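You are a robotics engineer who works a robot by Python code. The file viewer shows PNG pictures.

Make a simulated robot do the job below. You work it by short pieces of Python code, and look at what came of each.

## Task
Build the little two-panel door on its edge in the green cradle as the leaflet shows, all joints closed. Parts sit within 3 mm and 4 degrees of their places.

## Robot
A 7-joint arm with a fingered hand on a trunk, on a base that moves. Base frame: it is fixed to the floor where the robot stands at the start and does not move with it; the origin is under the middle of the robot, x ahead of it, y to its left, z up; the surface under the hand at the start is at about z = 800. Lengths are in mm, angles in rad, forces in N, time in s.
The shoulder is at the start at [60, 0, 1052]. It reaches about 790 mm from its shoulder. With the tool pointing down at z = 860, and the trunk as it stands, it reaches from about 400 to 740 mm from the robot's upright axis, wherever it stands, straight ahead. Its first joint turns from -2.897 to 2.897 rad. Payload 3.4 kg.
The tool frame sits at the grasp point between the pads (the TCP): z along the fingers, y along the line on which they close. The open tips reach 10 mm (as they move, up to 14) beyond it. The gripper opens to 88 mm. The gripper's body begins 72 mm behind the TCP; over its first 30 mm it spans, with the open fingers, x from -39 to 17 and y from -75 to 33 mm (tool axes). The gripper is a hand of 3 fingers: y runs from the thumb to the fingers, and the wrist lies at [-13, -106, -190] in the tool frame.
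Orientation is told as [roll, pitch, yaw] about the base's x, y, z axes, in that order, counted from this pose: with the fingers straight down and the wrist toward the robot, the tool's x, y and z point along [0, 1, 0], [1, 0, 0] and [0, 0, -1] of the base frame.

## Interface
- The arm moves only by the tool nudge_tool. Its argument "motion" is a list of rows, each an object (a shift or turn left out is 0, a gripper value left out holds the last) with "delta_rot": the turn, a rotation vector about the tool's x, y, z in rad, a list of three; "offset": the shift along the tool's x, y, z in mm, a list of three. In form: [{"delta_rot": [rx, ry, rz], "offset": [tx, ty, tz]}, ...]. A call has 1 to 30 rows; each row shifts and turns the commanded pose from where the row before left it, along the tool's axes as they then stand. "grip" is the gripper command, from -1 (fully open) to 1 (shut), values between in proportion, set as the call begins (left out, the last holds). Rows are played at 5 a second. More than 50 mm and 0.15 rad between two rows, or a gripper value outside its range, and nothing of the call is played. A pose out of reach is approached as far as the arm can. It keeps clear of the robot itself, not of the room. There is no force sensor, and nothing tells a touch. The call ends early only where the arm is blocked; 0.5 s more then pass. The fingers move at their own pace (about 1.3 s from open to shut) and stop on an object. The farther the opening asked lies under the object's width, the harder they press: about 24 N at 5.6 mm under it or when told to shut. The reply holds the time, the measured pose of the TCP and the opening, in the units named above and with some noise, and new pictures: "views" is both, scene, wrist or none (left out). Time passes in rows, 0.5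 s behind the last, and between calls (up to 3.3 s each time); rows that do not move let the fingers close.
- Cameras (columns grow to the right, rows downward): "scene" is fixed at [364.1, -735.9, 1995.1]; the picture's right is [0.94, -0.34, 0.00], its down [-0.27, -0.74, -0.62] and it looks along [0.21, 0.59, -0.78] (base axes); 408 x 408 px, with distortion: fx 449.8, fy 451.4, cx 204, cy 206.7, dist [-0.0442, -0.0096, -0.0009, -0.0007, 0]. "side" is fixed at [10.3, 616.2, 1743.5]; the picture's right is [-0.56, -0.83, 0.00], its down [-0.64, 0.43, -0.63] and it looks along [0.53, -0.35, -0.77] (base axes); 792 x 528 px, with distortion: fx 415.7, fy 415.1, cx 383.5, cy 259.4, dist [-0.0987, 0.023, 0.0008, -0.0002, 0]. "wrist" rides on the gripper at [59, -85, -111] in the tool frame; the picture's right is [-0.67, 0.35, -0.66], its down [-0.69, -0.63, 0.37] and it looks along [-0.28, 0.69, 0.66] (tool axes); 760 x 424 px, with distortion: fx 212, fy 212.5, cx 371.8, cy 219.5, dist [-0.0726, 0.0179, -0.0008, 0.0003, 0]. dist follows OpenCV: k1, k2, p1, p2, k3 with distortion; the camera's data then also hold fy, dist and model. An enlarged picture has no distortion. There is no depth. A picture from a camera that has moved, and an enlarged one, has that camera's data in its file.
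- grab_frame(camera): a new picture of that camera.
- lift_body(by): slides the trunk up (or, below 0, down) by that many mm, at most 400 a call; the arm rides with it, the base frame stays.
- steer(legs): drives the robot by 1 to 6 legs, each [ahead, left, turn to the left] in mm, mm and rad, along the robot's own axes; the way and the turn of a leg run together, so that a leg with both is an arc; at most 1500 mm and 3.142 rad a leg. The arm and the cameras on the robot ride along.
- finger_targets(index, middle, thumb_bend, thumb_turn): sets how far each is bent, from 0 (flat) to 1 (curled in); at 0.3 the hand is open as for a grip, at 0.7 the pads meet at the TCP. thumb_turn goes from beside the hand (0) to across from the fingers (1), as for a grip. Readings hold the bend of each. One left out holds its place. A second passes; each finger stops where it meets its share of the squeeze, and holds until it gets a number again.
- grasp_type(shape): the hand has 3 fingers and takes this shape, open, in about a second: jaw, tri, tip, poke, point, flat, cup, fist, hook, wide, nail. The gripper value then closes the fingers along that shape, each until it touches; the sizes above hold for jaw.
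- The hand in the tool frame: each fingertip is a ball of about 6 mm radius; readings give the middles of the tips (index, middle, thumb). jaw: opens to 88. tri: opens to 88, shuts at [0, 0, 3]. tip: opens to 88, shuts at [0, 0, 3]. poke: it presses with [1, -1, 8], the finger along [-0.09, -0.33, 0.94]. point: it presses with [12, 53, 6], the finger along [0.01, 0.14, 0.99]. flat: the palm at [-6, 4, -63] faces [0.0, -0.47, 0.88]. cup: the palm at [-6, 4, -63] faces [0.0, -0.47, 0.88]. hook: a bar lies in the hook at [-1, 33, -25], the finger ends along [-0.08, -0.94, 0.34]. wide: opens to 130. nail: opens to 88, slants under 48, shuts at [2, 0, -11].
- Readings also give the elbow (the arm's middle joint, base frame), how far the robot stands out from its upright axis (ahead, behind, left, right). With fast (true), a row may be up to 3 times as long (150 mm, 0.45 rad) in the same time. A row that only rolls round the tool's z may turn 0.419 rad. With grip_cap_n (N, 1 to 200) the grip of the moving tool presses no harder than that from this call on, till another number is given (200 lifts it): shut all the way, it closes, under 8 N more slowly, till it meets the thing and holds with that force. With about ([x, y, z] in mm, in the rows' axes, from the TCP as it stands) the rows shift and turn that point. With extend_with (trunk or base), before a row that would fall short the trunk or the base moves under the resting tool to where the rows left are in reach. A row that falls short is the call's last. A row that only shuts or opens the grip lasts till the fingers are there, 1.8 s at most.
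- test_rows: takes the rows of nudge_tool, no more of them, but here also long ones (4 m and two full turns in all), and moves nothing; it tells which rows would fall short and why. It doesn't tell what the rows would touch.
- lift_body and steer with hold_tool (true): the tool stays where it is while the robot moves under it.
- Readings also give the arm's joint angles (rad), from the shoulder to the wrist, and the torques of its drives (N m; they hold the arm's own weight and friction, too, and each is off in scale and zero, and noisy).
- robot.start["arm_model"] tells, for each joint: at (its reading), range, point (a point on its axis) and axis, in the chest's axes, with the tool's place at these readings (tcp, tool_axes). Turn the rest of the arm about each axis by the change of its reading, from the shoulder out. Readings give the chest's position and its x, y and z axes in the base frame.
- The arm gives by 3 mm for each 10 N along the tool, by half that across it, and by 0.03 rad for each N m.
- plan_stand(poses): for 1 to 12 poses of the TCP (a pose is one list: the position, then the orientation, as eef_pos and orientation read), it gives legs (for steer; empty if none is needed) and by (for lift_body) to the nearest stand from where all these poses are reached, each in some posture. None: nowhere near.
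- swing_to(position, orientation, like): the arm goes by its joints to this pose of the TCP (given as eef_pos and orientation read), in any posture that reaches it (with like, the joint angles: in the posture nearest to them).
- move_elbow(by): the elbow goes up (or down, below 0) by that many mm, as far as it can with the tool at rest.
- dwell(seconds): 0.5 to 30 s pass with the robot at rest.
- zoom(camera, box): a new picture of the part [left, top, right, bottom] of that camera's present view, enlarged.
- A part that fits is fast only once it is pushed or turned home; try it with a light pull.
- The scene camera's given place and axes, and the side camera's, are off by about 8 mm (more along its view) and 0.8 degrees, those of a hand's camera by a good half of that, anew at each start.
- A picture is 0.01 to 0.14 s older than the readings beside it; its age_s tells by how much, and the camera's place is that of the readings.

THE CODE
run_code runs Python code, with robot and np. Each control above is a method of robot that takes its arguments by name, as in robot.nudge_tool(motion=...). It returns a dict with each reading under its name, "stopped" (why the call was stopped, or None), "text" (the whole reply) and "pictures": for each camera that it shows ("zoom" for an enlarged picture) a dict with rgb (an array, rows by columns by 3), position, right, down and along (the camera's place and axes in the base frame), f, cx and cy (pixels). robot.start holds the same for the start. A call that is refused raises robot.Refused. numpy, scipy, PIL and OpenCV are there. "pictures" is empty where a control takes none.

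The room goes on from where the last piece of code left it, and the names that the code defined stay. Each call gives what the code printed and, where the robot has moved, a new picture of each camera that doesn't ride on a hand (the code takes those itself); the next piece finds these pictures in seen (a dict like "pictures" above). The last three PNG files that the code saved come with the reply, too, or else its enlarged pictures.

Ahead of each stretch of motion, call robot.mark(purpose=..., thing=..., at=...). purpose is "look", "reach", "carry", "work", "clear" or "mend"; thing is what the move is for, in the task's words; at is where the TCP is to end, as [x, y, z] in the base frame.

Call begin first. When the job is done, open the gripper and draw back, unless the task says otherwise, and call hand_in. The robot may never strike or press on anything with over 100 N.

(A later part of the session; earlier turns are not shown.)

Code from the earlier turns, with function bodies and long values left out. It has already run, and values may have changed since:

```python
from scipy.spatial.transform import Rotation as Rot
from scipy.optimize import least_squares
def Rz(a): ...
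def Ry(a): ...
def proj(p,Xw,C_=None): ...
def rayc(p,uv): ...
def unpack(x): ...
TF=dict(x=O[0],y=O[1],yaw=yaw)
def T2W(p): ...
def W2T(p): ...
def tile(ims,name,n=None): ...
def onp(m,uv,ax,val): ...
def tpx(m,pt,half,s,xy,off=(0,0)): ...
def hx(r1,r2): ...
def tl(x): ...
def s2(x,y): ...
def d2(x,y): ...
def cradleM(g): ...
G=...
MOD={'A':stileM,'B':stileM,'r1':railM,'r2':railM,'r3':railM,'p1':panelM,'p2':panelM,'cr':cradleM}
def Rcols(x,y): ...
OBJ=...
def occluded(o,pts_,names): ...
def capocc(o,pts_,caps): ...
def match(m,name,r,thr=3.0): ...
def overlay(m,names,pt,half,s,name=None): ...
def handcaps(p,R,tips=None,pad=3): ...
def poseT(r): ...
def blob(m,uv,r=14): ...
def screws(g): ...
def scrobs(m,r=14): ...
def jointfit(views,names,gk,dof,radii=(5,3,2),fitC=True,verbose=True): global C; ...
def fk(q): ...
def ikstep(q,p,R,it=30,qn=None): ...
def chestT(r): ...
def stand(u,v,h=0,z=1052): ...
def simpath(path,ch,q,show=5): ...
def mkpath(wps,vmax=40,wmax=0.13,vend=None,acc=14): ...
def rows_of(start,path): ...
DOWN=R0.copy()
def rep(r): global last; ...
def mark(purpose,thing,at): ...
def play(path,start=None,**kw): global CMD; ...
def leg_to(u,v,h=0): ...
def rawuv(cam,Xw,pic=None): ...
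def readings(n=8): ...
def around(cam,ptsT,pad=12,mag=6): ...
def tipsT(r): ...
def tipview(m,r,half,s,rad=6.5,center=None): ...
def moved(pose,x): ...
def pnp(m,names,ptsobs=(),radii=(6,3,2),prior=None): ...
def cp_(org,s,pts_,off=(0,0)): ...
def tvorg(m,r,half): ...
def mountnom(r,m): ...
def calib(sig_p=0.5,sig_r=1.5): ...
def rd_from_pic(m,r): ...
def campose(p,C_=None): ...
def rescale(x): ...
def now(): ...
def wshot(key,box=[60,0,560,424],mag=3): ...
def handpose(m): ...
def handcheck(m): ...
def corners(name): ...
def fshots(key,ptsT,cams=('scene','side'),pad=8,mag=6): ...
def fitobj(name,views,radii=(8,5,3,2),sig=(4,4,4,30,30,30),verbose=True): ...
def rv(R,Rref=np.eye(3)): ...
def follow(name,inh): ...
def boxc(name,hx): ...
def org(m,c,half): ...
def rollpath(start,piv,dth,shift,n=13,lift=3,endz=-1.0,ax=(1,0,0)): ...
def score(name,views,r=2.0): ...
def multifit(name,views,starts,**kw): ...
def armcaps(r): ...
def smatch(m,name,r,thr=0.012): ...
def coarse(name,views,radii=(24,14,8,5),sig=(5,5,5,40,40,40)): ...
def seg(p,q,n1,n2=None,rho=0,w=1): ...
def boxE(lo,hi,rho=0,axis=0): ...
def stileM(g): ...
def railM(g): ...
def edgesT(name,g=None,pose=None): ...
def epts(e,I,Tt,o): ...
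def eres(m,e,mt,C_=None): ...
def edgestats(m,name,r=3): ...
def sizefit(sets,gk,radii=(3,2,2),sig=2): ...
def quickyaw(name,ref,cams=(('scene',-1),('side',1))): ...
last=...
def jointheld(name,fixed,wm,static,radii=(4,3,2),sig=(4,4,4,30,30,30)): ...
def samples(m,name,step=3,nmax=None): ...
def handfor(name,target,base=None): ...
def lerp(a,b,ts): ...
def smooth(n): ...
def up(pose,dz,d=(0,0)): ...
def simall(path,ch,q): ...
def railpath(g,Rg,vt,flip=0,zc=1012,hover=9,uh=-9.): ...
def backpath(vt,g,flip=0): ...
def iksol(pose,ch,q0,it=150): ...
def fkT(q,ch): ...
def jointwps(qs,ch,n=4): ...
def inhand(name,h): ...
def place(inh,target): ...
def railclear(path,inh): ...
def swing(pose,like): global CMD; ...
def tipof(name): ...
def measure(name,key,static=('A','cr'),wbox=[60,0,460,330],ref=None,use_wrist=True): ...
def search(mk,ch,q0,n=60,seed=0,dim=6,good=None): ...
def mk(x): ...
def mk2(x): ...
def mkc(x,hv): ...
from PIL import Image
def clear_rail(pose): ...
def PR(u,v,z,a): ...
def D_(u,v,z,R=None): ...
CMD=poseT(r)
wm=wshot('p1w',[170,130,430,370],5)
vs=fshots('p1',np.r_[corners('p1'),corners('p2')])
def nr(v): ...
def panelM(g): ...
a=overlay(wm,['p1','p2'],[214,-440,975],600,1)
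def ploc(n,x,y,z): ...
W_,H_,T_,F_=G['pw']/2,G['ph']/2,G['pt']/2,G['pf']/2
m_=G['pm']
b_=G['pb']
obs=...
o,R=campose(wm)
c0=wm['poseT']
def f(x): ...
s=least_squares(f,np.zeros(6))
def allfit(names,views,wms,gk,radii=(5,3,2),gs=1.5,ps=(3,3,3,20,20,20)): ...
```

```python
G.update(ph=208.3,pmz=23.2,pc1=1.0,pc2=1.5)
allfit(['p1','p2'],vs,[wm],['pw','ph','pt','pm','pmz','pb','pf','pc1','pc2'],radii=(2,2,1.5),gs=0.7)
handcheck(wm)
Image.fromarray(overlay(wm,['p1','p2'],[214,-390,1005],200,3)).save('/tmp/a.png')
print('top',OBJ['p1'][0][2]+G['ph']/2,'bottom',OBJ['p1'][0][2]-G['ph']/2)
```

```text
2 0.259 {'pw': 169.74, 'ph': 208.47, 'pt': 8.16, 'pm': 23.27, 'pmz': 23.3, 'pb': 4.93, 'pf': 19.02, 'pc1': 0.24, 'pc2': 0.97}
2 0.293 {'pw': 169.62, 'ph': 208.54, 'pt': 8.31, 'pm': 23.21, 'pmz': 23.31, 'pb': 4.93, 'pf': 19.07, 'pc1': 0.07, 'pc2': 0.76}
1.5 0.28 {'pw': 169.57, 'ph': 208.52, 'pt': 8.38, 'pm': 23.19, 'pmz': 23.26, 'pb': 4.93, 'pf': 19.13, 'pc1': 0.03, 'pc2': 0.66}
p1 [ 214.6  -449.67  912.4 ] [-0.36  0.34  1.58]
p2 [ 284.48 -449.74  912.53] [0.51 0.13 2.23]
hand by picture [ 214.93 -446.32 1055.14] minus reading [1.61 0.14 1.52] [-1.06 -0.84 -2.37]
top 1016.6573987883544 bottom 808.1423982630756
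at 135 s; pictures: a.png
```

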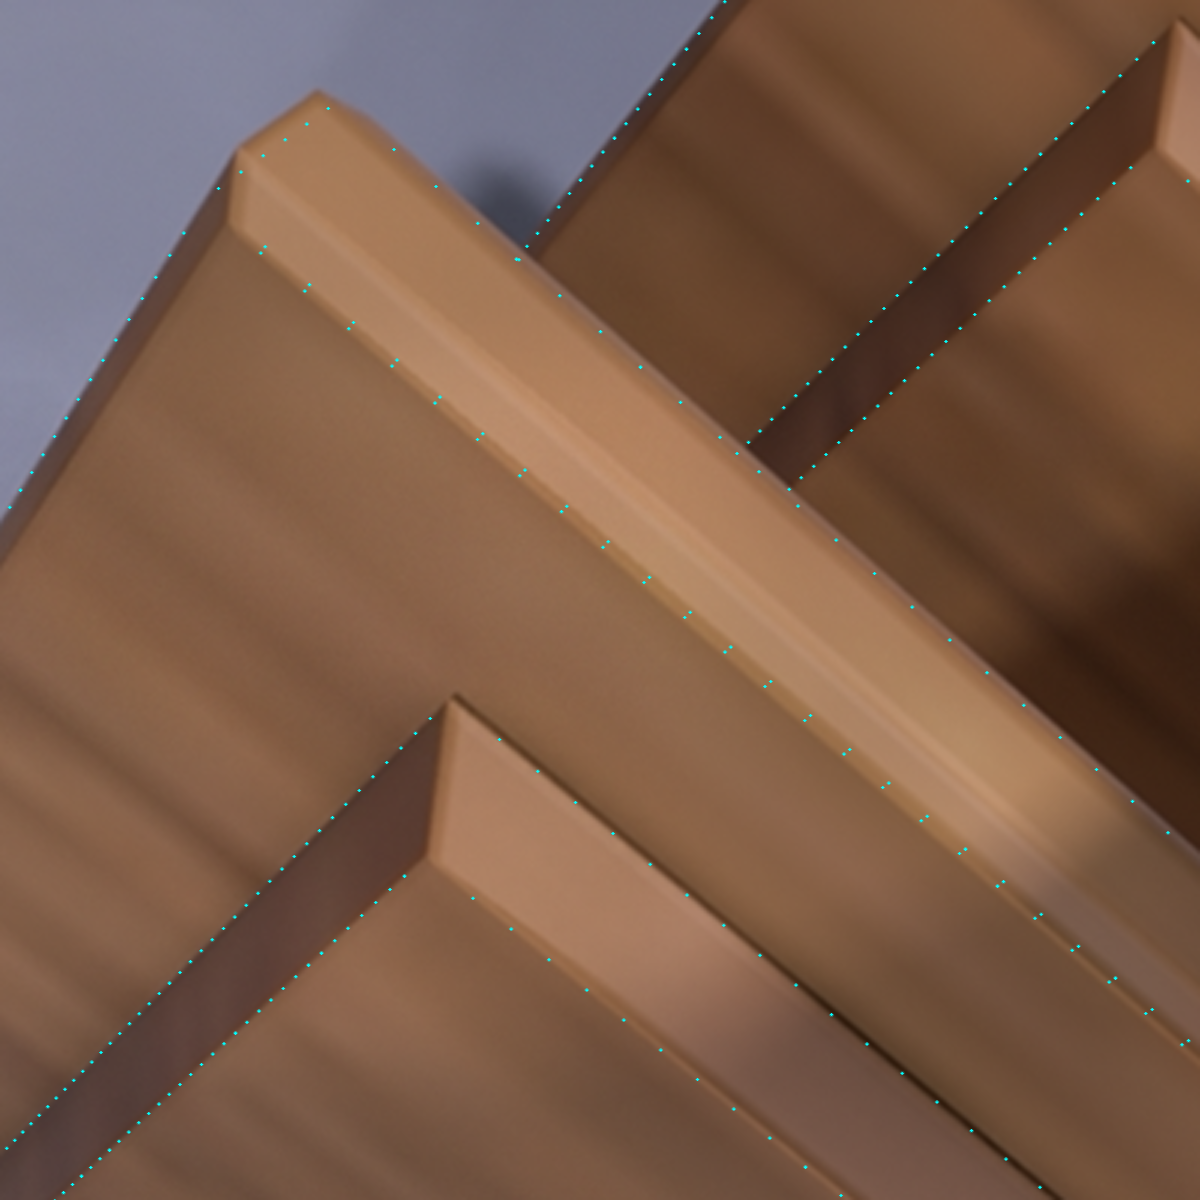

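```python
c=proj(wm,T2W([214,-390,1005]))[0]; l,t=int(c[0]-200),int(c[1]-200)
def onplane(m,uv,p0,n):
    o,R=campose(m); d=rayc(m,uv)
    d=d[1] if isinstance(d,tuple) else d
    oT=W2T(o); dT=Rz(-TF['yaw'])@np.ravel(d); return oT+dT*((p0-oT)@n)/(dT@n)
p,R=OBJ['p1']
for uv in [(229,225),(238,150),(318,90)]:
    uv=np.array([l+(uv[0]+.5)/3-.5,t+(uv[1]+.5)/3-.5])
    x=onplane(wm,uv,p+R[:,1]*G['pw']/2,R[:,1]); print((x-p)@R)
for uv in [(1247,1041),(1262,1036),(1263,1013)]:
    x=onplane(wm,np.array(uv,float),p-R[:,1]*G['pw']/2,R[:,1]); print((x-p)@R)
```

```text
[ 0.74 84.79 94.66]
[ -3.94  84.79 108.84]
[  0.81  84.79 109.28]
[ -3.85 -84.79 104.75]
[ -3.03 -84.79 108.12]
[  1.32 -84.79 106.98]
at 135 s; pictures: none, as the robot has not moved
```

```python
G.update(ph=210.5,pc1=1.8,pc2=1.8,pmz=24.25,pt=8.35,pw=169.6)
H=handpose(wm); print(H[0],rv(H[1],DOWN))
def cmdfor(true_target,H,base=None):
    p,R=base or CMD; D=true_target[1]@H[1].T
    return true_target[0]+D@(p-H[0]),D@R
g1=cmdfor(D_(214.9,-448.7,1007.5),H)
print(g1[0],rv(g1[1],DOWN))
mark('reach','near panel',g1[0])
path=mkpath([CMD,up(g1,25),g1],vmax=25)
r=play(path,grip=0.25)
r=play([CMD],grip=1)
```

```text
[ 214.93 -446.32 1055.14] [-0.78 -1.79  3.22]
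[ 213.83 -448.91 1007.36] [-0.22  2.78  0.71]
t 136.6 stopped None | T pos [ 214.03 -448.04 1008.4 ] | width 33.4 bend [0.55, 0.56, 0.54, 1.0] | q [ 0.57  0.6   0.2   1.46  0.3   0.51 -0.66] | tq [  0.22 -11.98   0.79  -5.74   0.16  -0.44   0.  ]
   tips [[4.4, 22.0, 2.6], [-10.3, 21.9, 3.7], [-0.2, -22.2, 2.8]] base [-375.93 -270.15] 0.003 chest z 1115.7
   rows 4 miss [0.2  0.87 1.04] mrad [ 1.22 -4.78  2.22]
t 138.7 stopped None | T pos [ 214.25 -448.   1008.  ] | width 4.7 bend [0.7, 0.7, 0.66, 1.0] | q [ 0.57  0.6   0.2   1.46  0.3   0.51 -0.66] | tq [  0.41 -12.44   0.96  -5.82   0.19  -0.49   0.03]
   tips [[4.6, 6.6, 3.2], [-9.3, 5.6, 2.7], [-0.6, -9.1, 1.7]] base [-375.93 -270.15] 0.003 chest z 1115.7
   rows 1 miss [0.42 0.91 0.64] mrad [-1.77 -3.79  5.22]
at 139 s; pictures: scene, side
```

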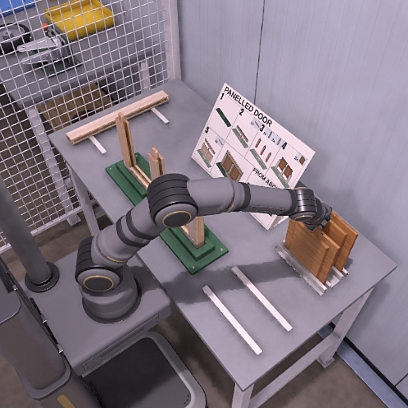

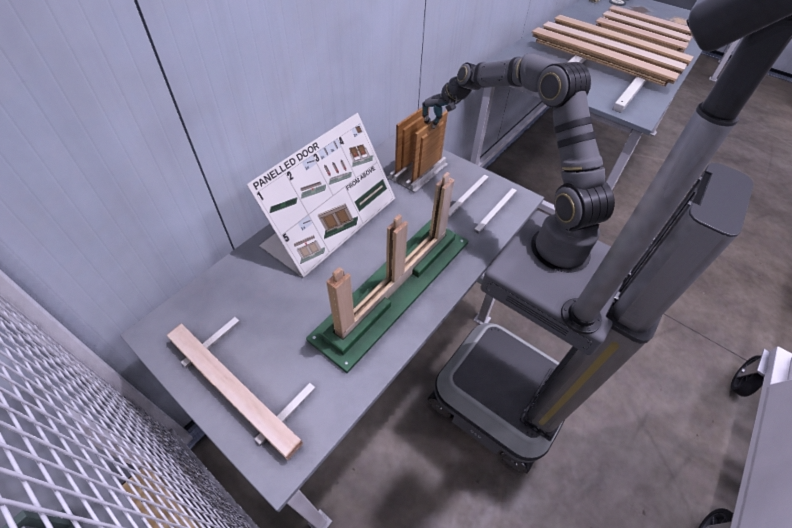

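```python
wm=wshot('p1g',[150,100,480,400],4)
vs=fshots('p1g',np.r_[corners('p1'),corners('p2')])
pnp(wm,['p1','p2'],radii=(8,4,3)); jointheld('p1',vs,wm,['p2'],radii=(3,2),sig=(2,2,2,15,15,15))
print(rv(OBJ['p1'][1],np.eye(3)))
H=handpose(wm); IH=inhand('p1',H); print('inhand',IH[0],'true-cmd',H[0]-CMD[0],rv(H[1],CMD[1]))
Image.fromarray(overlay(wm,['p1','p2'],[214,-450,1000],500,1)).save('/tmp/a.png')
```

```text
pnp n 388 med 0.43 sd [0.15 0.15 0.08 0.56 0.57 0.68]
p1 n [361, 367] 286 [101] med [np.float64(0.43), np.float64(0.39), np.float64(0.49)] sd [0.07 0.06 0.13 1.08 0.69 0.82]
   pos [ 213.63 -449.63  912.81]
hand by picture [ 213.79 -448.18 1003.97] minus reading [ 1.59  1.36 -2.76] [  2.43 -11.5   -3.55]
[-0.37 -7.4   0.62]
inhand [-1.55 -1.42 91.15] true-cmd [-0.05  0.73 -3.39] [  1.36 -16.66   1.78]
at 139 s; pictures: a.png
```

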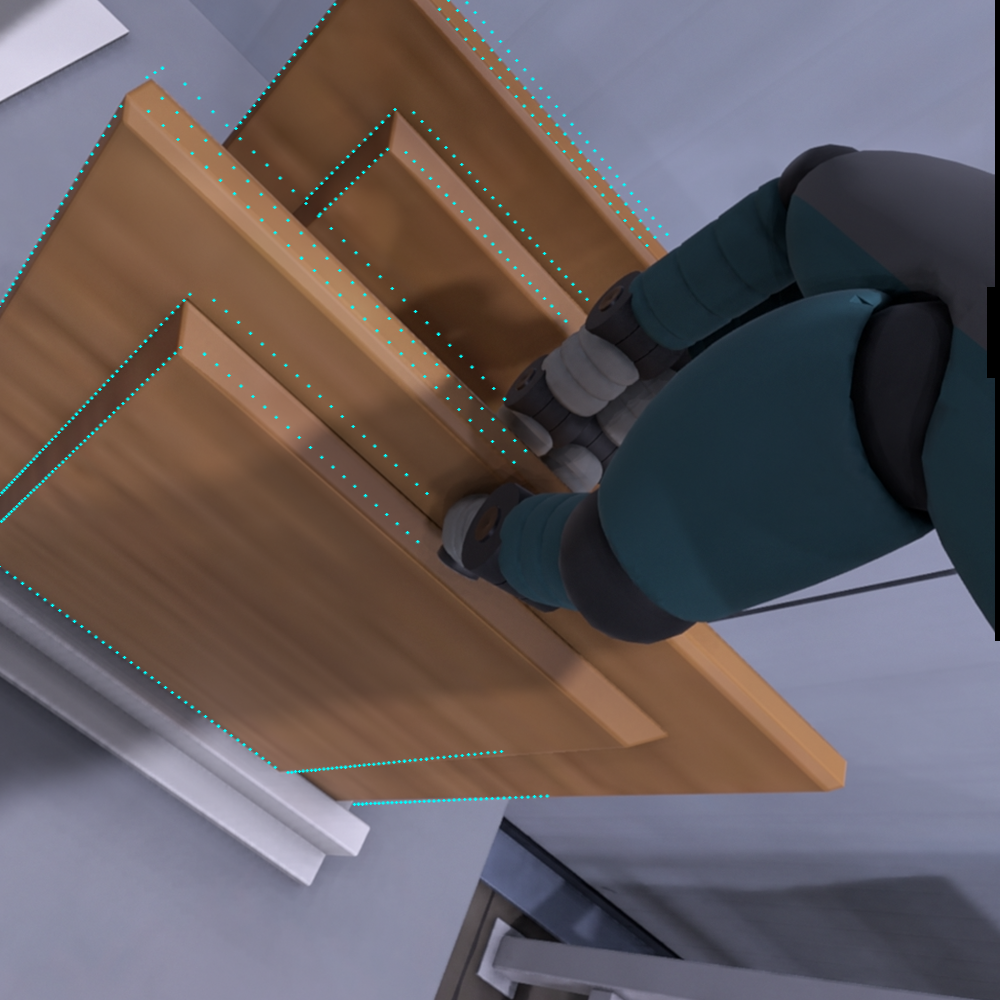

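```python
def fpts(n):
    W_,H_,T_,F_=G['pw']/2,G['ph']/2,G['pt']/2,G['pf']/2; m_=G['pm']; z_=G['pmz']; b_=G['pb']
    return dict(bTL=ploc(n,-T_,W_-m_,H_-z_),tTL=ploc(n,-F_,W_-m_-b_,H_-z_-b_),bTR=ploc(n,-T_,-W_+m_,H_-z_),tTR=ploc(n,-F_,-W_+m_+b_,H_-z_-b_),tBR=ploc(n,-F_,-W_+m_+b_,-H_+z_+b_),tBL=ploc(n,-F_,W_-m_-b_,-H_+z_+b_))
c=proj(wm,T2W([214,-450,1000]))[0]; off=np.array([max(0,int(c[0]-500)),max(0,int(c[1]-500))])
fitobj('p1',vs,radii=(3,2),sig=(2,2,2,15,15,15)); print(rv(OBJ['p1'][1],np.eye(3)))
a,b=fpts('p1'),fpts('p2')
obs=[(a['bTL'],off+[184,305]),(a['tTL'],off+[180,349]),(a['bTR'],off+[667,735]),(a['tTR'],off+[626,746]),(a['tBR'],off+[283,773]),(b['bTL'],off+[395,115]),(b['tTL'],off+[389,152])]
pnp(wm,['p1','p2'],obs,radii=(3,2)); jointheld('p1',vs,wm,['p2'],radii=(2,2),sig=(2,2,2,15,15,15))
print(rv(OBJ['p1'][1],np.eye(3)))
H=handpose(wm); IH=inhand('p1',H); print('inhand',IH[0],'true-cmd',H[0]-CMD[0],rv(H[1],CMD[1]))
Image.fromarray(overlay(wm,['p1','p2'],[214,-450,1000],500,1)).save('/tmp/a.png')
```

```text
p1 n [361, 369] med [np.float64(0.42), np.float64(0.4)] sd [0.07 0.06 0.14 1.12 0.71 0.84] pos [ 213.64 -449.63  912.7 ]
[-0.69 -7.51  0.88]
pts [ 2.38 -1.27  5.66  8.3  15.02  8.4 ] [ 2.23 -4.24 -2.89  4.74 -0.06 -1.66 -0.25  0.45 -0.01  0.34  1.4  -1.08 -0.16  1.53]
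pnp n 354 med 0.45 sd [0.12 0.18 0.09 0.98 0.43 0.81]
p1 n [359, 368] 350 [169] med [np.float64(0.38), np.float64(0.44), np.float64(0.46)] sd [0.07 0.06 0.13 1.04 0.7  0.81]
   pos [ 213.67 -449.68  912.61]
hand by picture [ 215.18 -448.05 1007.07] minus reading [2.99 1.49 0.34] [ 0.69  2.42 -2.92]
[-0.08 -7.03  0.27]
inhand [-1.58 -1.52 94.45] true-cmd [ 1.35  0.86 -0.29] [-0.34 -2.73  2.42]
at 139 s; pictures: a.png
```

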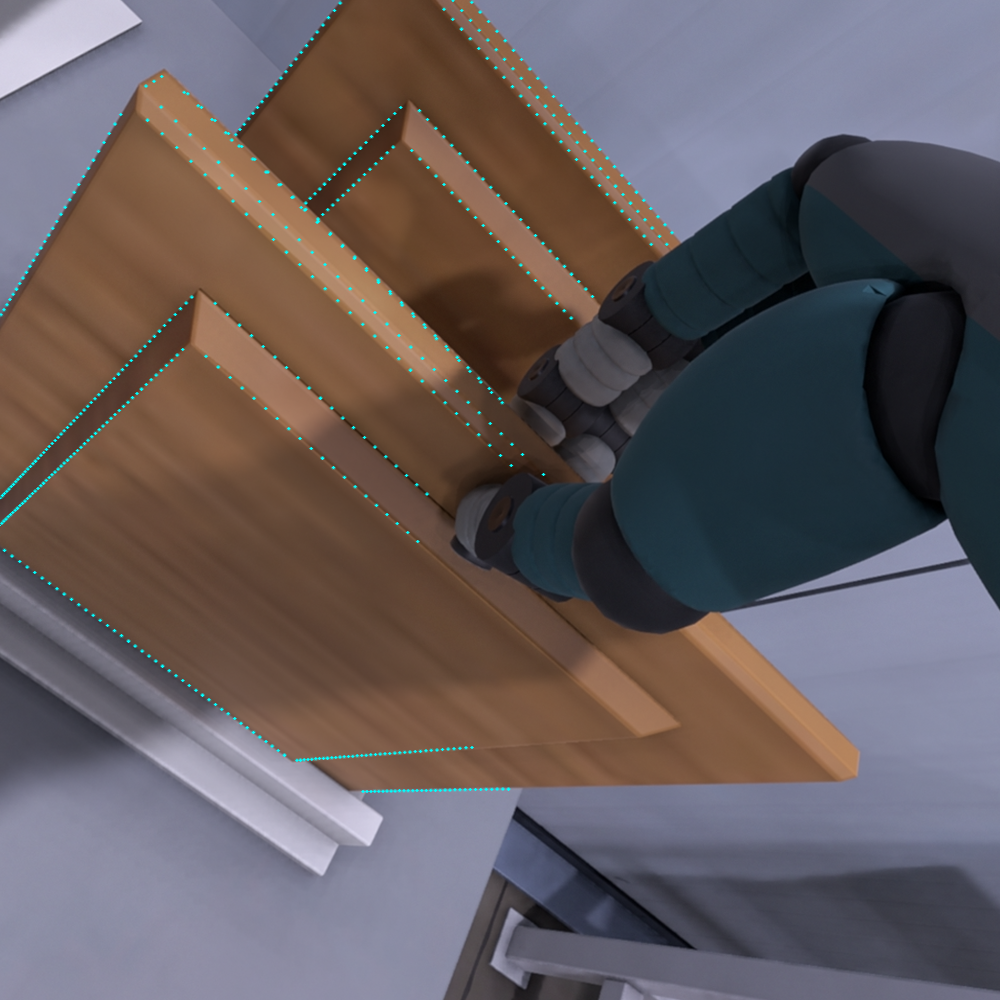

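```python
HC=(H[0]-CMD[0],H[1]@CMD[1].T)
I3=np.eye(3)
tg=handfor('p1',(np.array([-0.5,98.3,1088+G['ph']/2]),I3)); print(tg[0],rv(tg[1],DOWN))
W=[CMD,up(CMD,18,(-0.5,0)),up(CMD,42,(-1,0)),(np.array([165,-405,1175.]),CMD[1]),(np.array([85,-230,1285.]),CMD[1]),(np.array([12,20,1300.]),tg[1]),tg]
path=mkpath(W,vmax=46,acc=10,vend=3); print(len(path))
for p in path: print(p[0].round(),end=' ')
Q,e,EL=simall(path,chestT(last),last['joint angles']); print(e,np.abs(np.diff(Q,axis=0)).max(),Q[-1])
print(robot.test_rows(motion=rows_of(CMD,path))['text'])
```

```text
[   0.33   99.07 1287.99] [-0.13  9.81  0.44]
22
[ 214. -449. 1017.] [ 213. -449. 1036.] [ 212. -448. 1063.] [ 202. -441. 1098.] [ 186. -427. 1136.] [ 167. -408. 1171.] [ 150. -382. 1203.] [ 134. -351. 1230.] [ 119. -317. 1253.] [ 104. -280. 1271.] [  89. -241. 1283.] [  74. -199. 1288.] [  60. -158. 1292.] [  46. -116. 1295.] [  34.  -74. 1298.] [  23.  -32. 1299.] [  15.    6. 1300.] [   9.   37. 1299.] [   5.   62. 1296.] [   3.   81. 1292.] [   1.   93. 1289.] [   0.   99. 1288.] 0.01382077080692896 0.19736869954124892 [-0.61  0.5   0.83  0.8  -0.99  1.68  1.06]
every row is in reach
fingertips at the last pose, as now bent (base frame): [[521.0, 311.0, 1285.0], [525.0, 299.0, 1285.0], [508.0, 303.0, 1286.0]]
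at 139 s; pictures: scene, side
```

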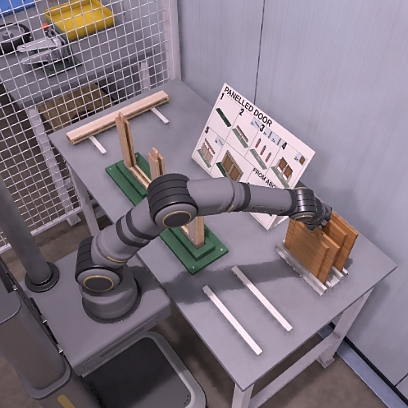

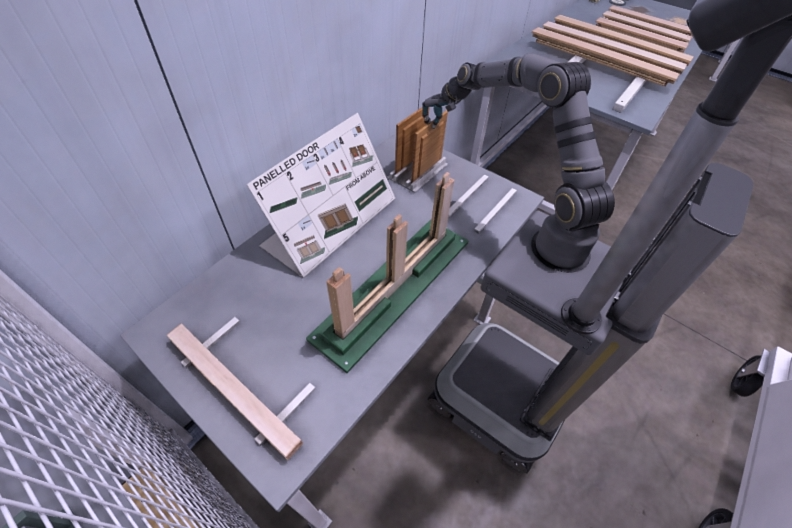

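```python
tg=(np.array([0.0,99.0,1288.]),Ry(0.003)@CMD[1])
W=[up(CMD,12,(-0.3,0)),up(CMD,42,(-1,0)),(np.array([165,-405,1175.]),CMD[1]),(np.array([85,-230,1285.]),CMD[1]),(np.array([12,20,1300.]),tg[1]),tg]
path=[up(CMD,4),W[0]]+mkpath(W,vmax=46,acc=10,vend=3)
mark('carry','near panel',tg[0])
r=play(path+[tg]*3)
follow('p1',IH)
for c in ['wrist']:
    Image.fromarray(robot.grab_frame(camera=c)['pictures'][c]['rgb']).resize((1520,848),Image.LANCZOS).save('/tmp/w.png')
```

```text
t 145.0 stopped None | T pos [  -2.93  101.01 1288.1 ] | width 2.0 bend [0.69, 0.7, 0.67, 1.0] | q [-0.58  0.5   0.88  0.83 -1.01  1.68  1.08] | tq [ -0.05 -12.24   1.63  -6.    -0.66  -0.47   0.05]
   tips [[6.1, 6.9, 3.5], [-10.2, 4.5, 2.9], [2.0, -8.6, 2.2]] base [-375.93 -270.15] 0.003 chest z 1115.5
   rows 26 miss [-2.93  2.01  0.1 ] mrad [ 0.22 -4.78  3.22]
at 145 s; pictures: scene, side, w.png
```

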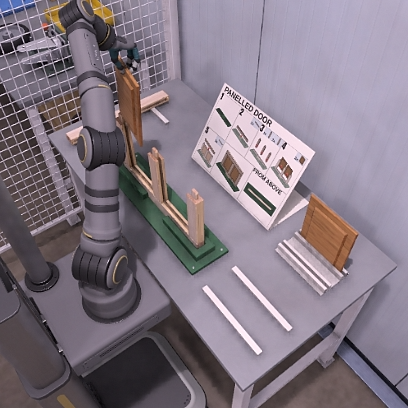

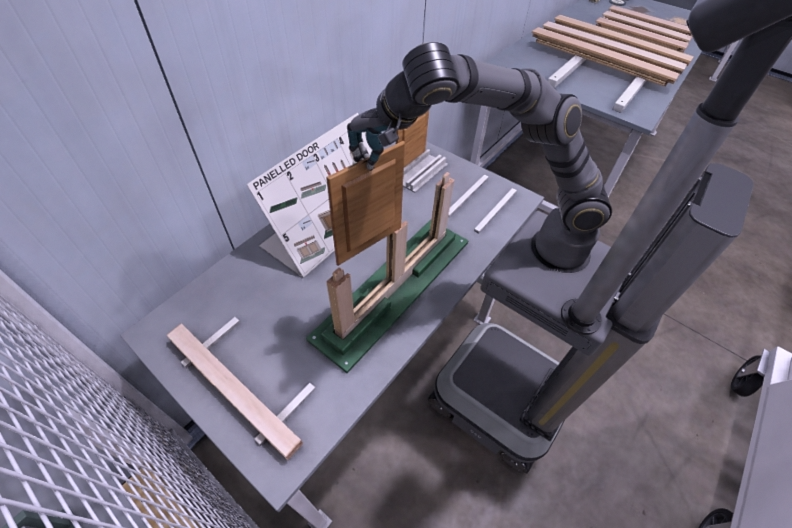

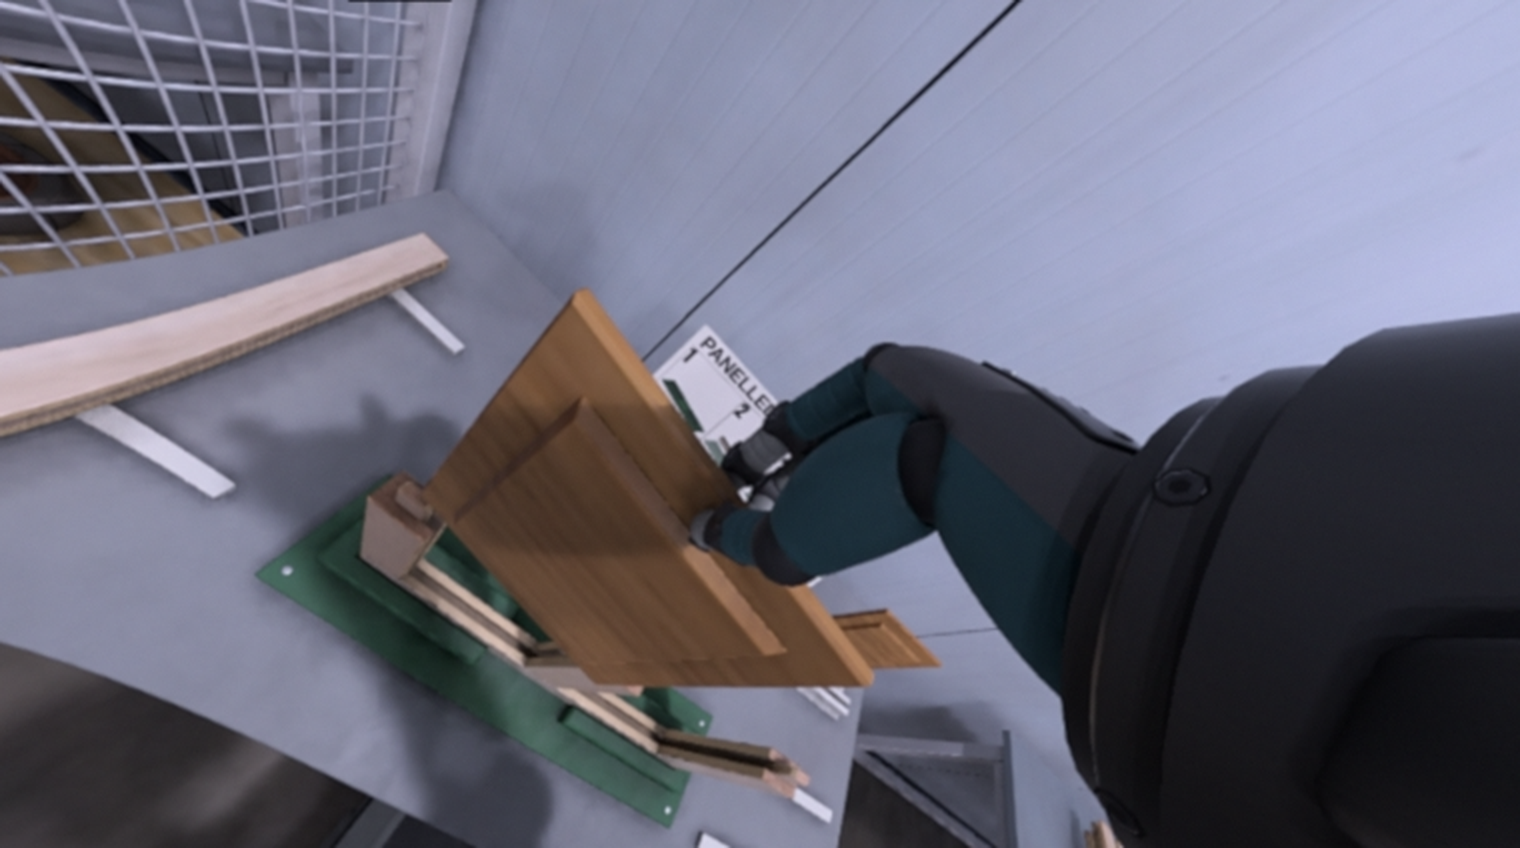

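```python
r=rep(robot.dwell(seconds=1.0))
follow('p1',IH)
vs=fshots('p1h',np.r_[corners('p1'),corners('p1')+[25,0,0],corners('p1')-[25,0,0],boxc('r1',[15,23,120])[1::2],boxc('r3',[15,23,120])[1::2]])
def yawscan(name,views,rng=np.arange(-300,301,20),r=6):
    ref=OBJ[name]; out=[]
    for y0 in rng:
        OBJ[name]=moved(ref,np.array([0,0,0,0,0,y0],float)); s=0
        for m in views:
            mt=smatch(m,name,r); e=eres(m,edgesT(name),mt); s+=np.sum(np.exp(-0.5*(e/4)**2))
        out.append((s,y0))
    OBJ[name]=moved(ref,np.array([0,0,0,0,0,max(out)[1]],float)); print('yaw scan',max(out))
yawscan('p1',vs,r=10)
coarse('p1',vs,radii=(16,10,6),sig=(4,4,4,30,30,30)); fitobj('p1',vs,radii=(3,2,2),sig=(2,2,2,15,15,15)); print(rv(OBJ['p1'][1],I3))
tile([overlay(m,['p1','r1','r3'],[0,98,1170],420,1) for m in vs],'/tmp/c.png')
```

```text
t 146.0 stopped None | T pos [  -3.45  100.65 1287.9 ] | width 3.3 bend [0.7, 0.7, 0.66, 1.0] | q [-0.57  0.49  0.88  0.83 -1.    1.68  1.08] | tq [ -0.18 -11.64   1.66  -6.11  -0.67  -0.5    0.06]
   tips [[4.0, 5.7, 2.8], [-7.5, 5.7, 3.0], [0.3, -10.0, 1.8]] base [-375.93 -270.15] 0.003 chest z 1115.5
yaw scan (np.float64(71.22603659688382), np.int64(-60))
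coarse [95, 98] 0.62 [  -8.77  102.91 1192.23]
p1 n [396, 367] med [np.float64(0.34), np.float64(0.62)] sd [0.04 0.07 0.08 0.87 0.38 0.66] pos [  -8.92  102.69 1192.06]
[ 50.02  43.61 -42.66]
at 146 s; pictures: scene, side, c.png
```

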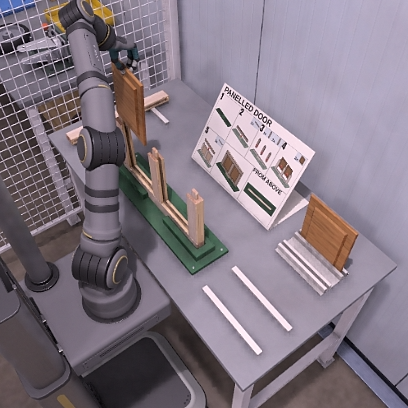

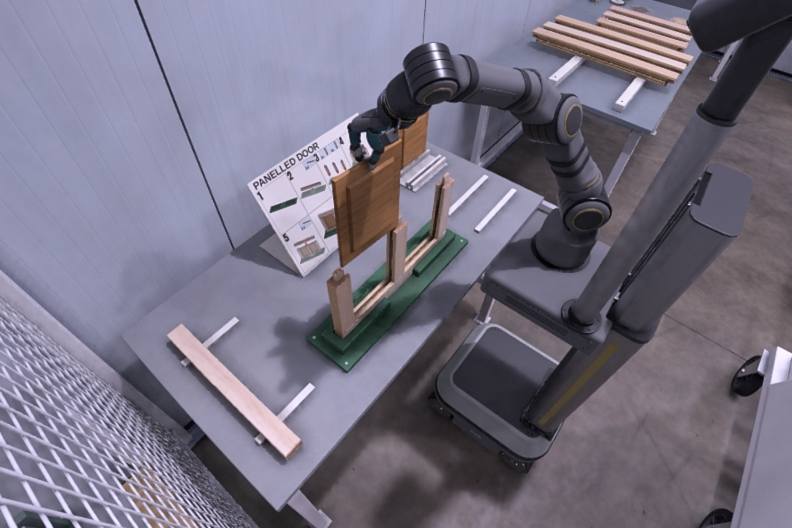

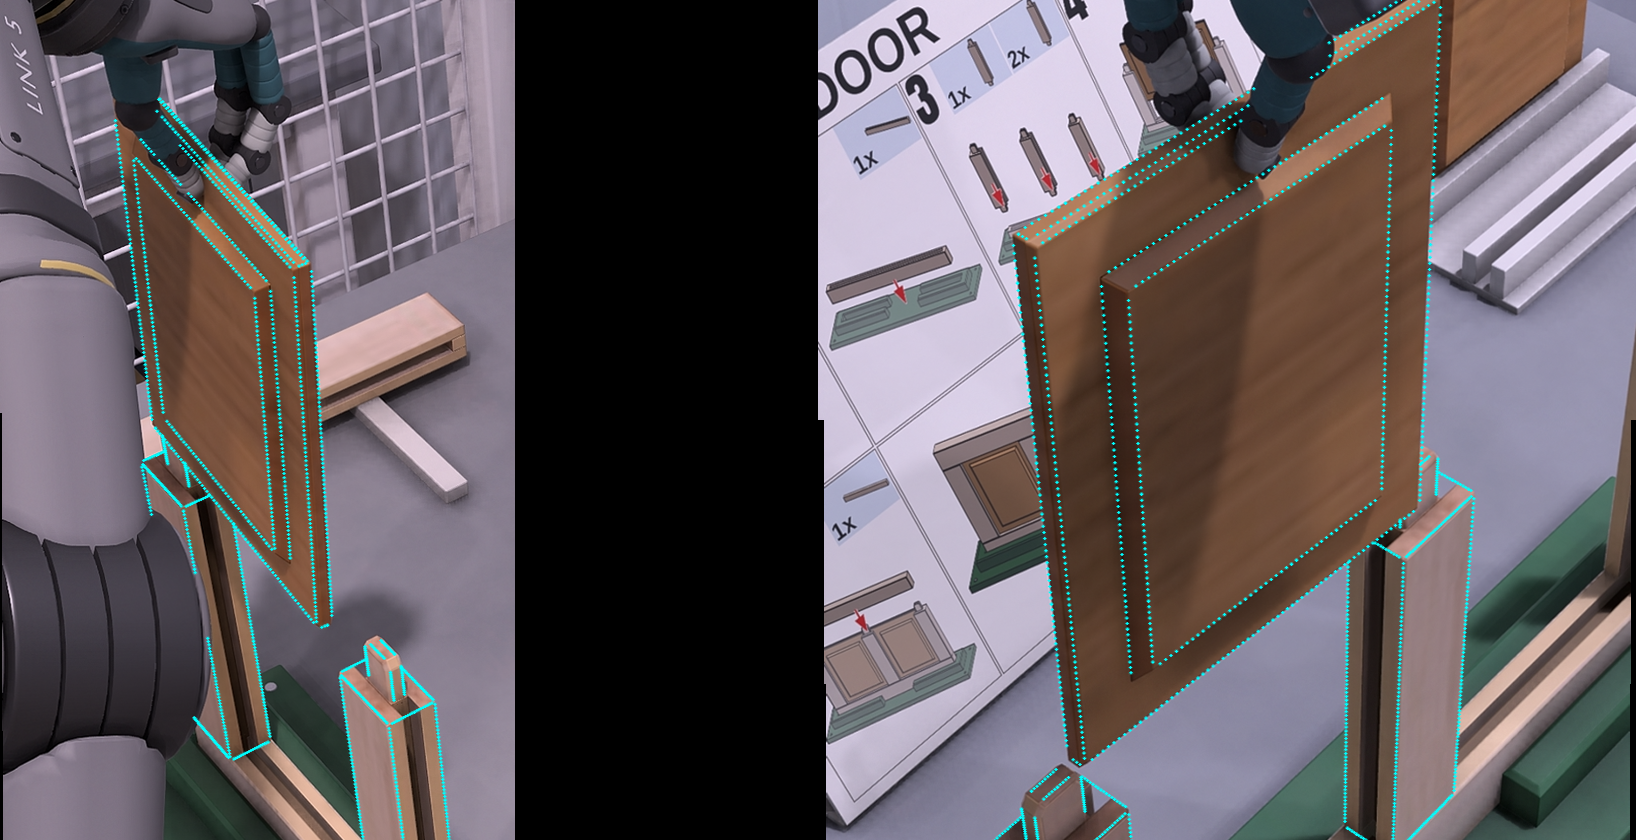

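```python
def meas_panel(n,key,scan=False,extra=None):
    pts=np.r_[corners(n)+[15,10,0],corners(n)-[15,10,0]]
    if extra is not None: pts=np.r_[pts,extra]
    vs=fshots(key,pts)
    if scan: yawscan(n,vs,r=10)
    coarse(n,vs,radii=(16,10,6),sig=(4,4,4,30,30,30)); fitobj(n,vs,radii=(3,2,2),sig=(2,2,2,15,15,15))
    p,R=OBJ[n]; print('  rot',rv(R,I3),'bottom L',ploc(n,0,G['pw']/2,-G['ph']/2),'R',ploc(n,0,-G['pw']/2,-G['ph']/2),'top',ploc(n,0,0,G['ph']/2))
    return vs
r=rep(robot.dwell(seconds=3.0))
follow('p1',IH)
vs=meas_panel('p1','p1h',scan=True)
r=rep(robot.dwell(seconds=0.5))
vs=meas_panel('p1','p1h')
tile([overlay(m,['p1','r1','r3'],[0,98,1170],420,1) for m in vs],'/tmp/c.png')
```

```text
t 149.0 stopped None | T pos [  -3.45  100.65 1287.9 ] | width 2.2 bend [0.7, 0.71, 0.66, 1.0] | q [-0.57  0.49  0.88  0.83 -1.    1.68  1.08] | tq [  0.09 -11.89   1.68  -5.83  -0.67  -0.46   0.06]
   tips [[4.0, 5.7, 2.8], [-12.3, 3.4, 2.6], [0.3, -10.0, 1.8]] base [-375.93 -270.15] 0.003 chest z 1115.5
yaw scan (np.float64(96.43578655102233), np.int64(-140))
coarse [110, 102] 0.9 [  -7.96  100.93 1192.28]
p1 n [381, 352] med [np.float64(0.37), np.float64(0.47)] sd [0.04 0.06 0.08 0.81 0.41 0.54] pos [  -7.98  100.85 1191.89]
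  rot [  36.91   30.83 -113.97] bottom L [  -1.31  189.1  1089.73] R [ -20.68   20.72 1083.79] top [  -4.97   96.79 1297.02]
t 149.5 stopped None | T pos [  -3.42  100.75 1287.9 ] | width 2.7 bend [0.7, 0.7, 0.66, 1.0] | q [-0.57  0.49  0.88  0.83 -1.    1.68  1.08] | tq [  0.04 -12.19   1.65  -5.65  -0.65  -0.52   0.06]
   tips [[4.0, 5.7, 2.8], [-9.4, 6.4, 3.2], [-1.0, -10.0, 2.0]] base [-375.93 -270.15] 0.003 chest z 1115.5
coarse [96, 100] 0.53 [  -7.49  103.01 1192.22]
p1 n [394, 362] med [np.float64(0.36), np.float64(0.51)] sd [0.04 0.07 0.08 0.89 0.38 0.67] pos [  -7.65  102.66 1192.09]
  rot [ 59.23  30.5  -32.16] bottom L [  -7.96  193.55 1092.05] R [ -13.56   24.33 1082.1 ] top [  -4.55   96.38 1297.11]
at 150 s; pictures: scene, side, c.png
```

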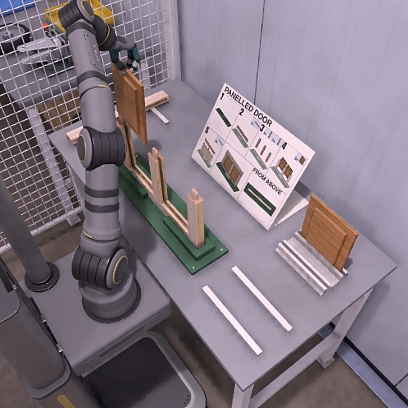

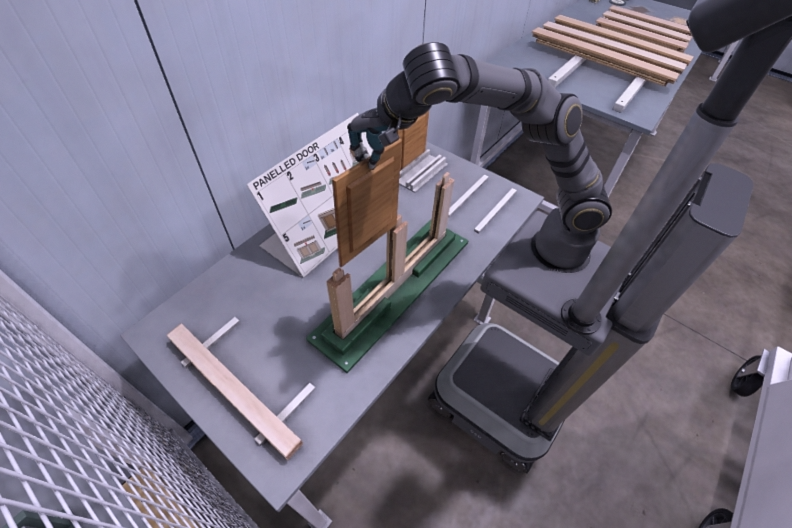

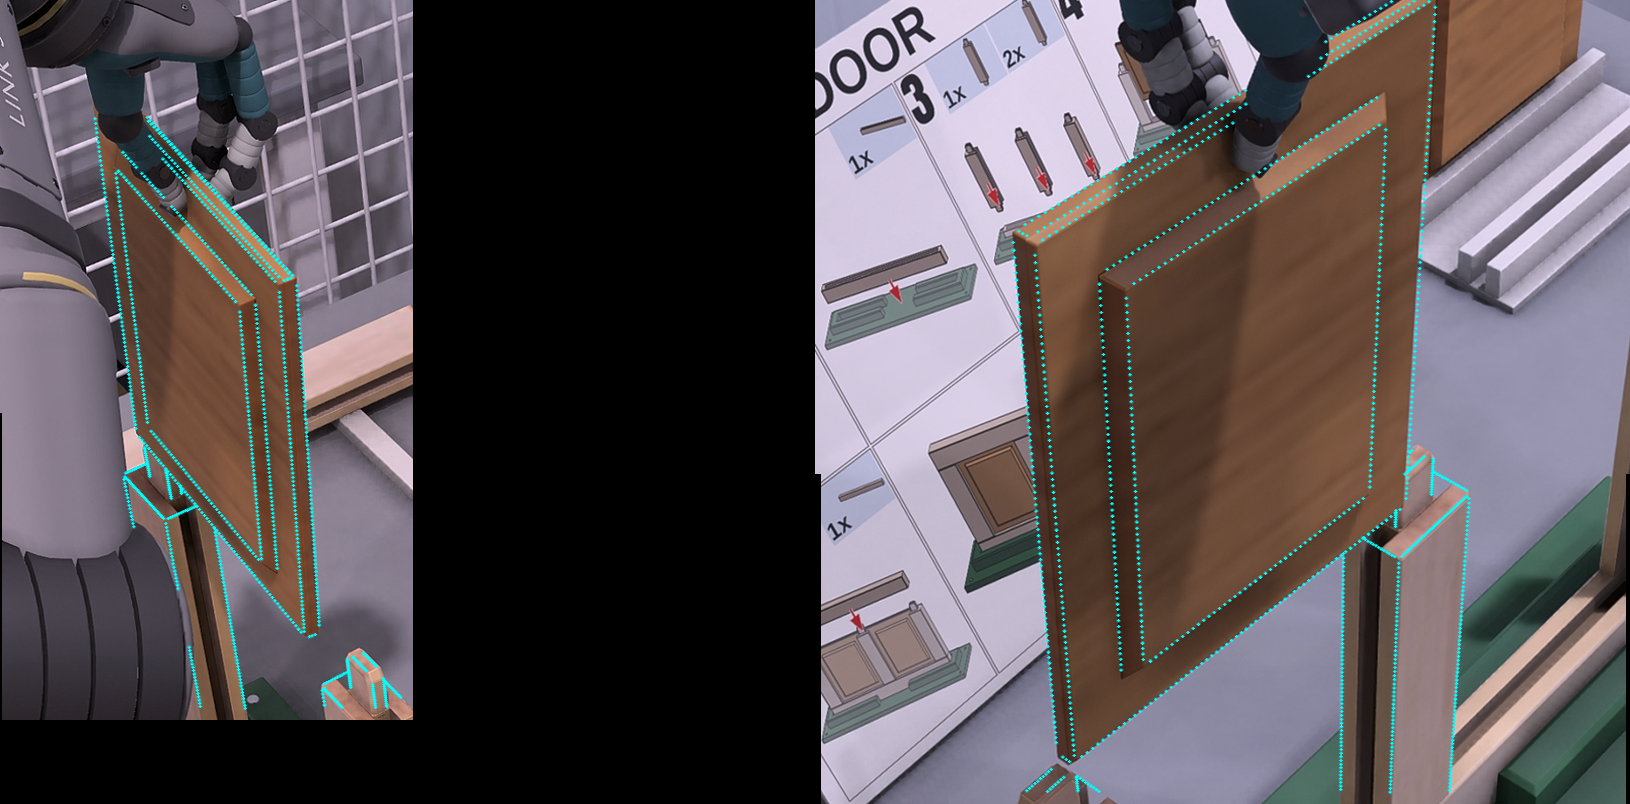

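```python
wm=wshot('p1hw',[140,120,470,400],3)
pnp(wm,['A','cr','r1','r2','B'],radii=(10,6,4,3,2)); handcheck(wm)
Image.fromarray(overlay(wm,['p1','r1','r3','r2','A','cr'],[0,98,1200],500,1.3)).save('/tmp/a.png'); print(wm.get('age_s'))
```

```text
pnp n 1293 med 0.33 sd [0.19 0.15 0.14 0.26 0.36 0.18]
hand by picture [  -1.61   99.55 1287.56] minus reading [ 1.45  0.63 -0.38] [0.19 4.34 0.52]
0.047
at 150 s; pictures: a.png
```

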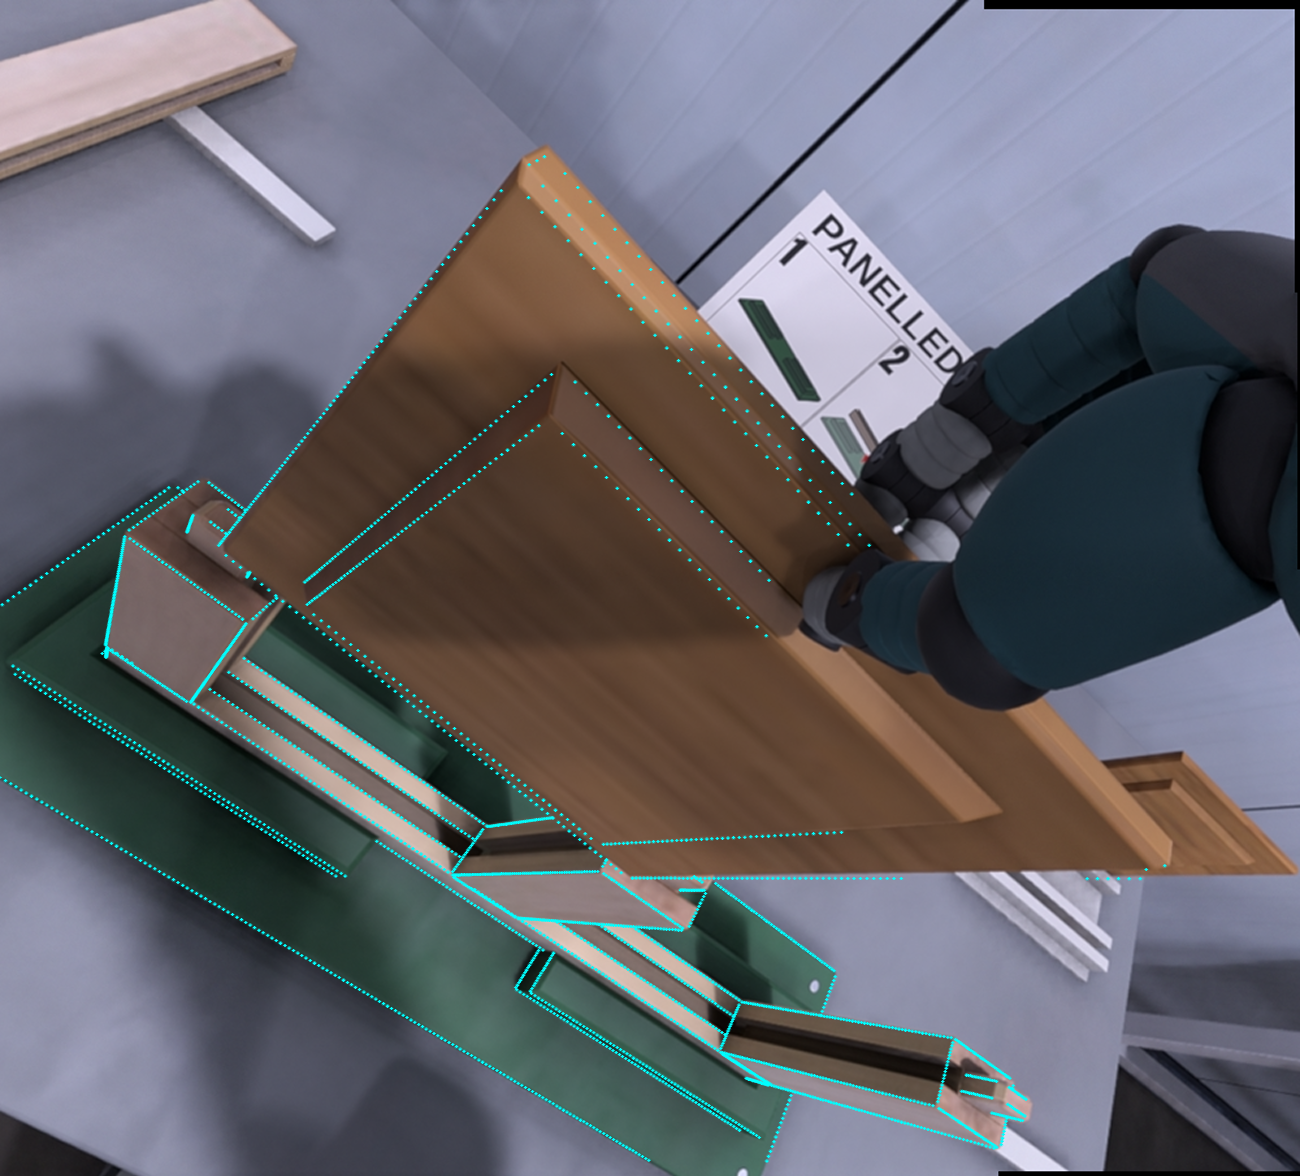

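```python
camfix=wm['poseT']
def about(pose,piv,x):
    Rr=Rot.from_rotvec(np.array(x[3:])/1e3).as_matrix(); return piv+Rr@(pose[0]-piv)+np.array(x[:3]),Rr@pose[1]
def wtrack(n,w,piv,ref,yaws=np.arange(-200,201,40)):
    best=[]
    for y0 in yaws:
        OBJ[n]=about(ref,piv,[0,0,0,0,0,y0])
        for r in (14,8,4,2.5):
            p0=OBJ[n]; mt=match(w,n,r,thr=2.0)
            def f(x): return np.r_[eres(w,edgesT(n,None,about(p0,piv,x)),mt),x/np.array([.4,.4,.4,30,30,30])]
            s=least_squares(f,np.zeros(6),loss='cauchy',f_scale=max(0.6,r/4),x_scale=[1,1,1,5,5,5],max_nfev=8); OBJ[n]=about(p0,piv,s.x)
        e=eres(w,edgesT(n),mt); best.append((np.sum(np.exp(-0.5*(e/0.7)**2)),OBJ[n]))
    sc_,OBJ[n]=max(best,key=lambda a:a[0]); return sc_
import time
piv=handpose(wm)[0]+[-1.5,0,-3]; ref=about(OBJ['p1'],piv,[0,0,0,-20,0,0]); TR=[]
for dt in [0.5,0.5,0.6,0.7,0.5,0.8]:
    r=robot.dwell(seconds=dt); last=r
    w=wshot('trk',[170,120,450,370],2); w['poseT']=camfix; t0=time.time()
    s=wtrack('p1',w,piv,ref,yaws=[-120,-40,40,120]); TR.append((r['t']-w['age_s'],rv(OBJ['p1'][1],I3)))
    print(round(TR[-1][0],2),TR[-1][1].round(),OBJ['p1'][0],round(s),r['fingertips'],r['width'],round(time.time()-t0,1))
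Image.fromarray(overlay(w,['p1'],[0,98,1200],330,2)).save('/tmp/a.png')
```

```text
149.98 [ 30.  31. -52.] [  -6.52  100.34 1192.39] 276 [[4.0, 5.7, 2.8], [-9.4, 6.4, 3.2], [-1.0, -10.0, 2.0]] 2.6 4.0
150.47 [ 27.  33. -52.] [  -6.73  100.07 1192.43] 278 [[4.0, 5.7, 2.8], [-9.4, 6.4, 3.2], [-1.0, -10.0, 2.0]] 2.6 3.7
151.06 [ 31.  32. -44.] [  -6.68  100.48 1192.41] 274 [[4.0, 5.7, 2.8], [-9.4, 6.4, 3.2], [-1.0, -10.0, 2.0]] 2.6 3.1
151.76 [39. 43. 78.] [  -6.42  102.07 1183.72] 172 [[5.9, 3.4, 2.5], [-8.5, 7.7, 4.0], [-4.4, -10.0, 2.2]] 2.4 3.2
152.25 [ 13.  43. 120.] [  -8.3    97.02 1192.72] 288 [[6.8, 4.5, 3.2], [-10.8, 6.0, 2.9], [-3.2, -10.3, 2.4]] 1.7 3.3
153.15 [ 21.  84. -86.] [ -10.6   100.73 1191.6 ] 290 [[5.5, 6.6, 4.1], [-10.2, 5.9, 2.0], [1.6, -9.0, 1.5]] 1.8 3.1
at 153 s; pictures: scene, side, a.png
```

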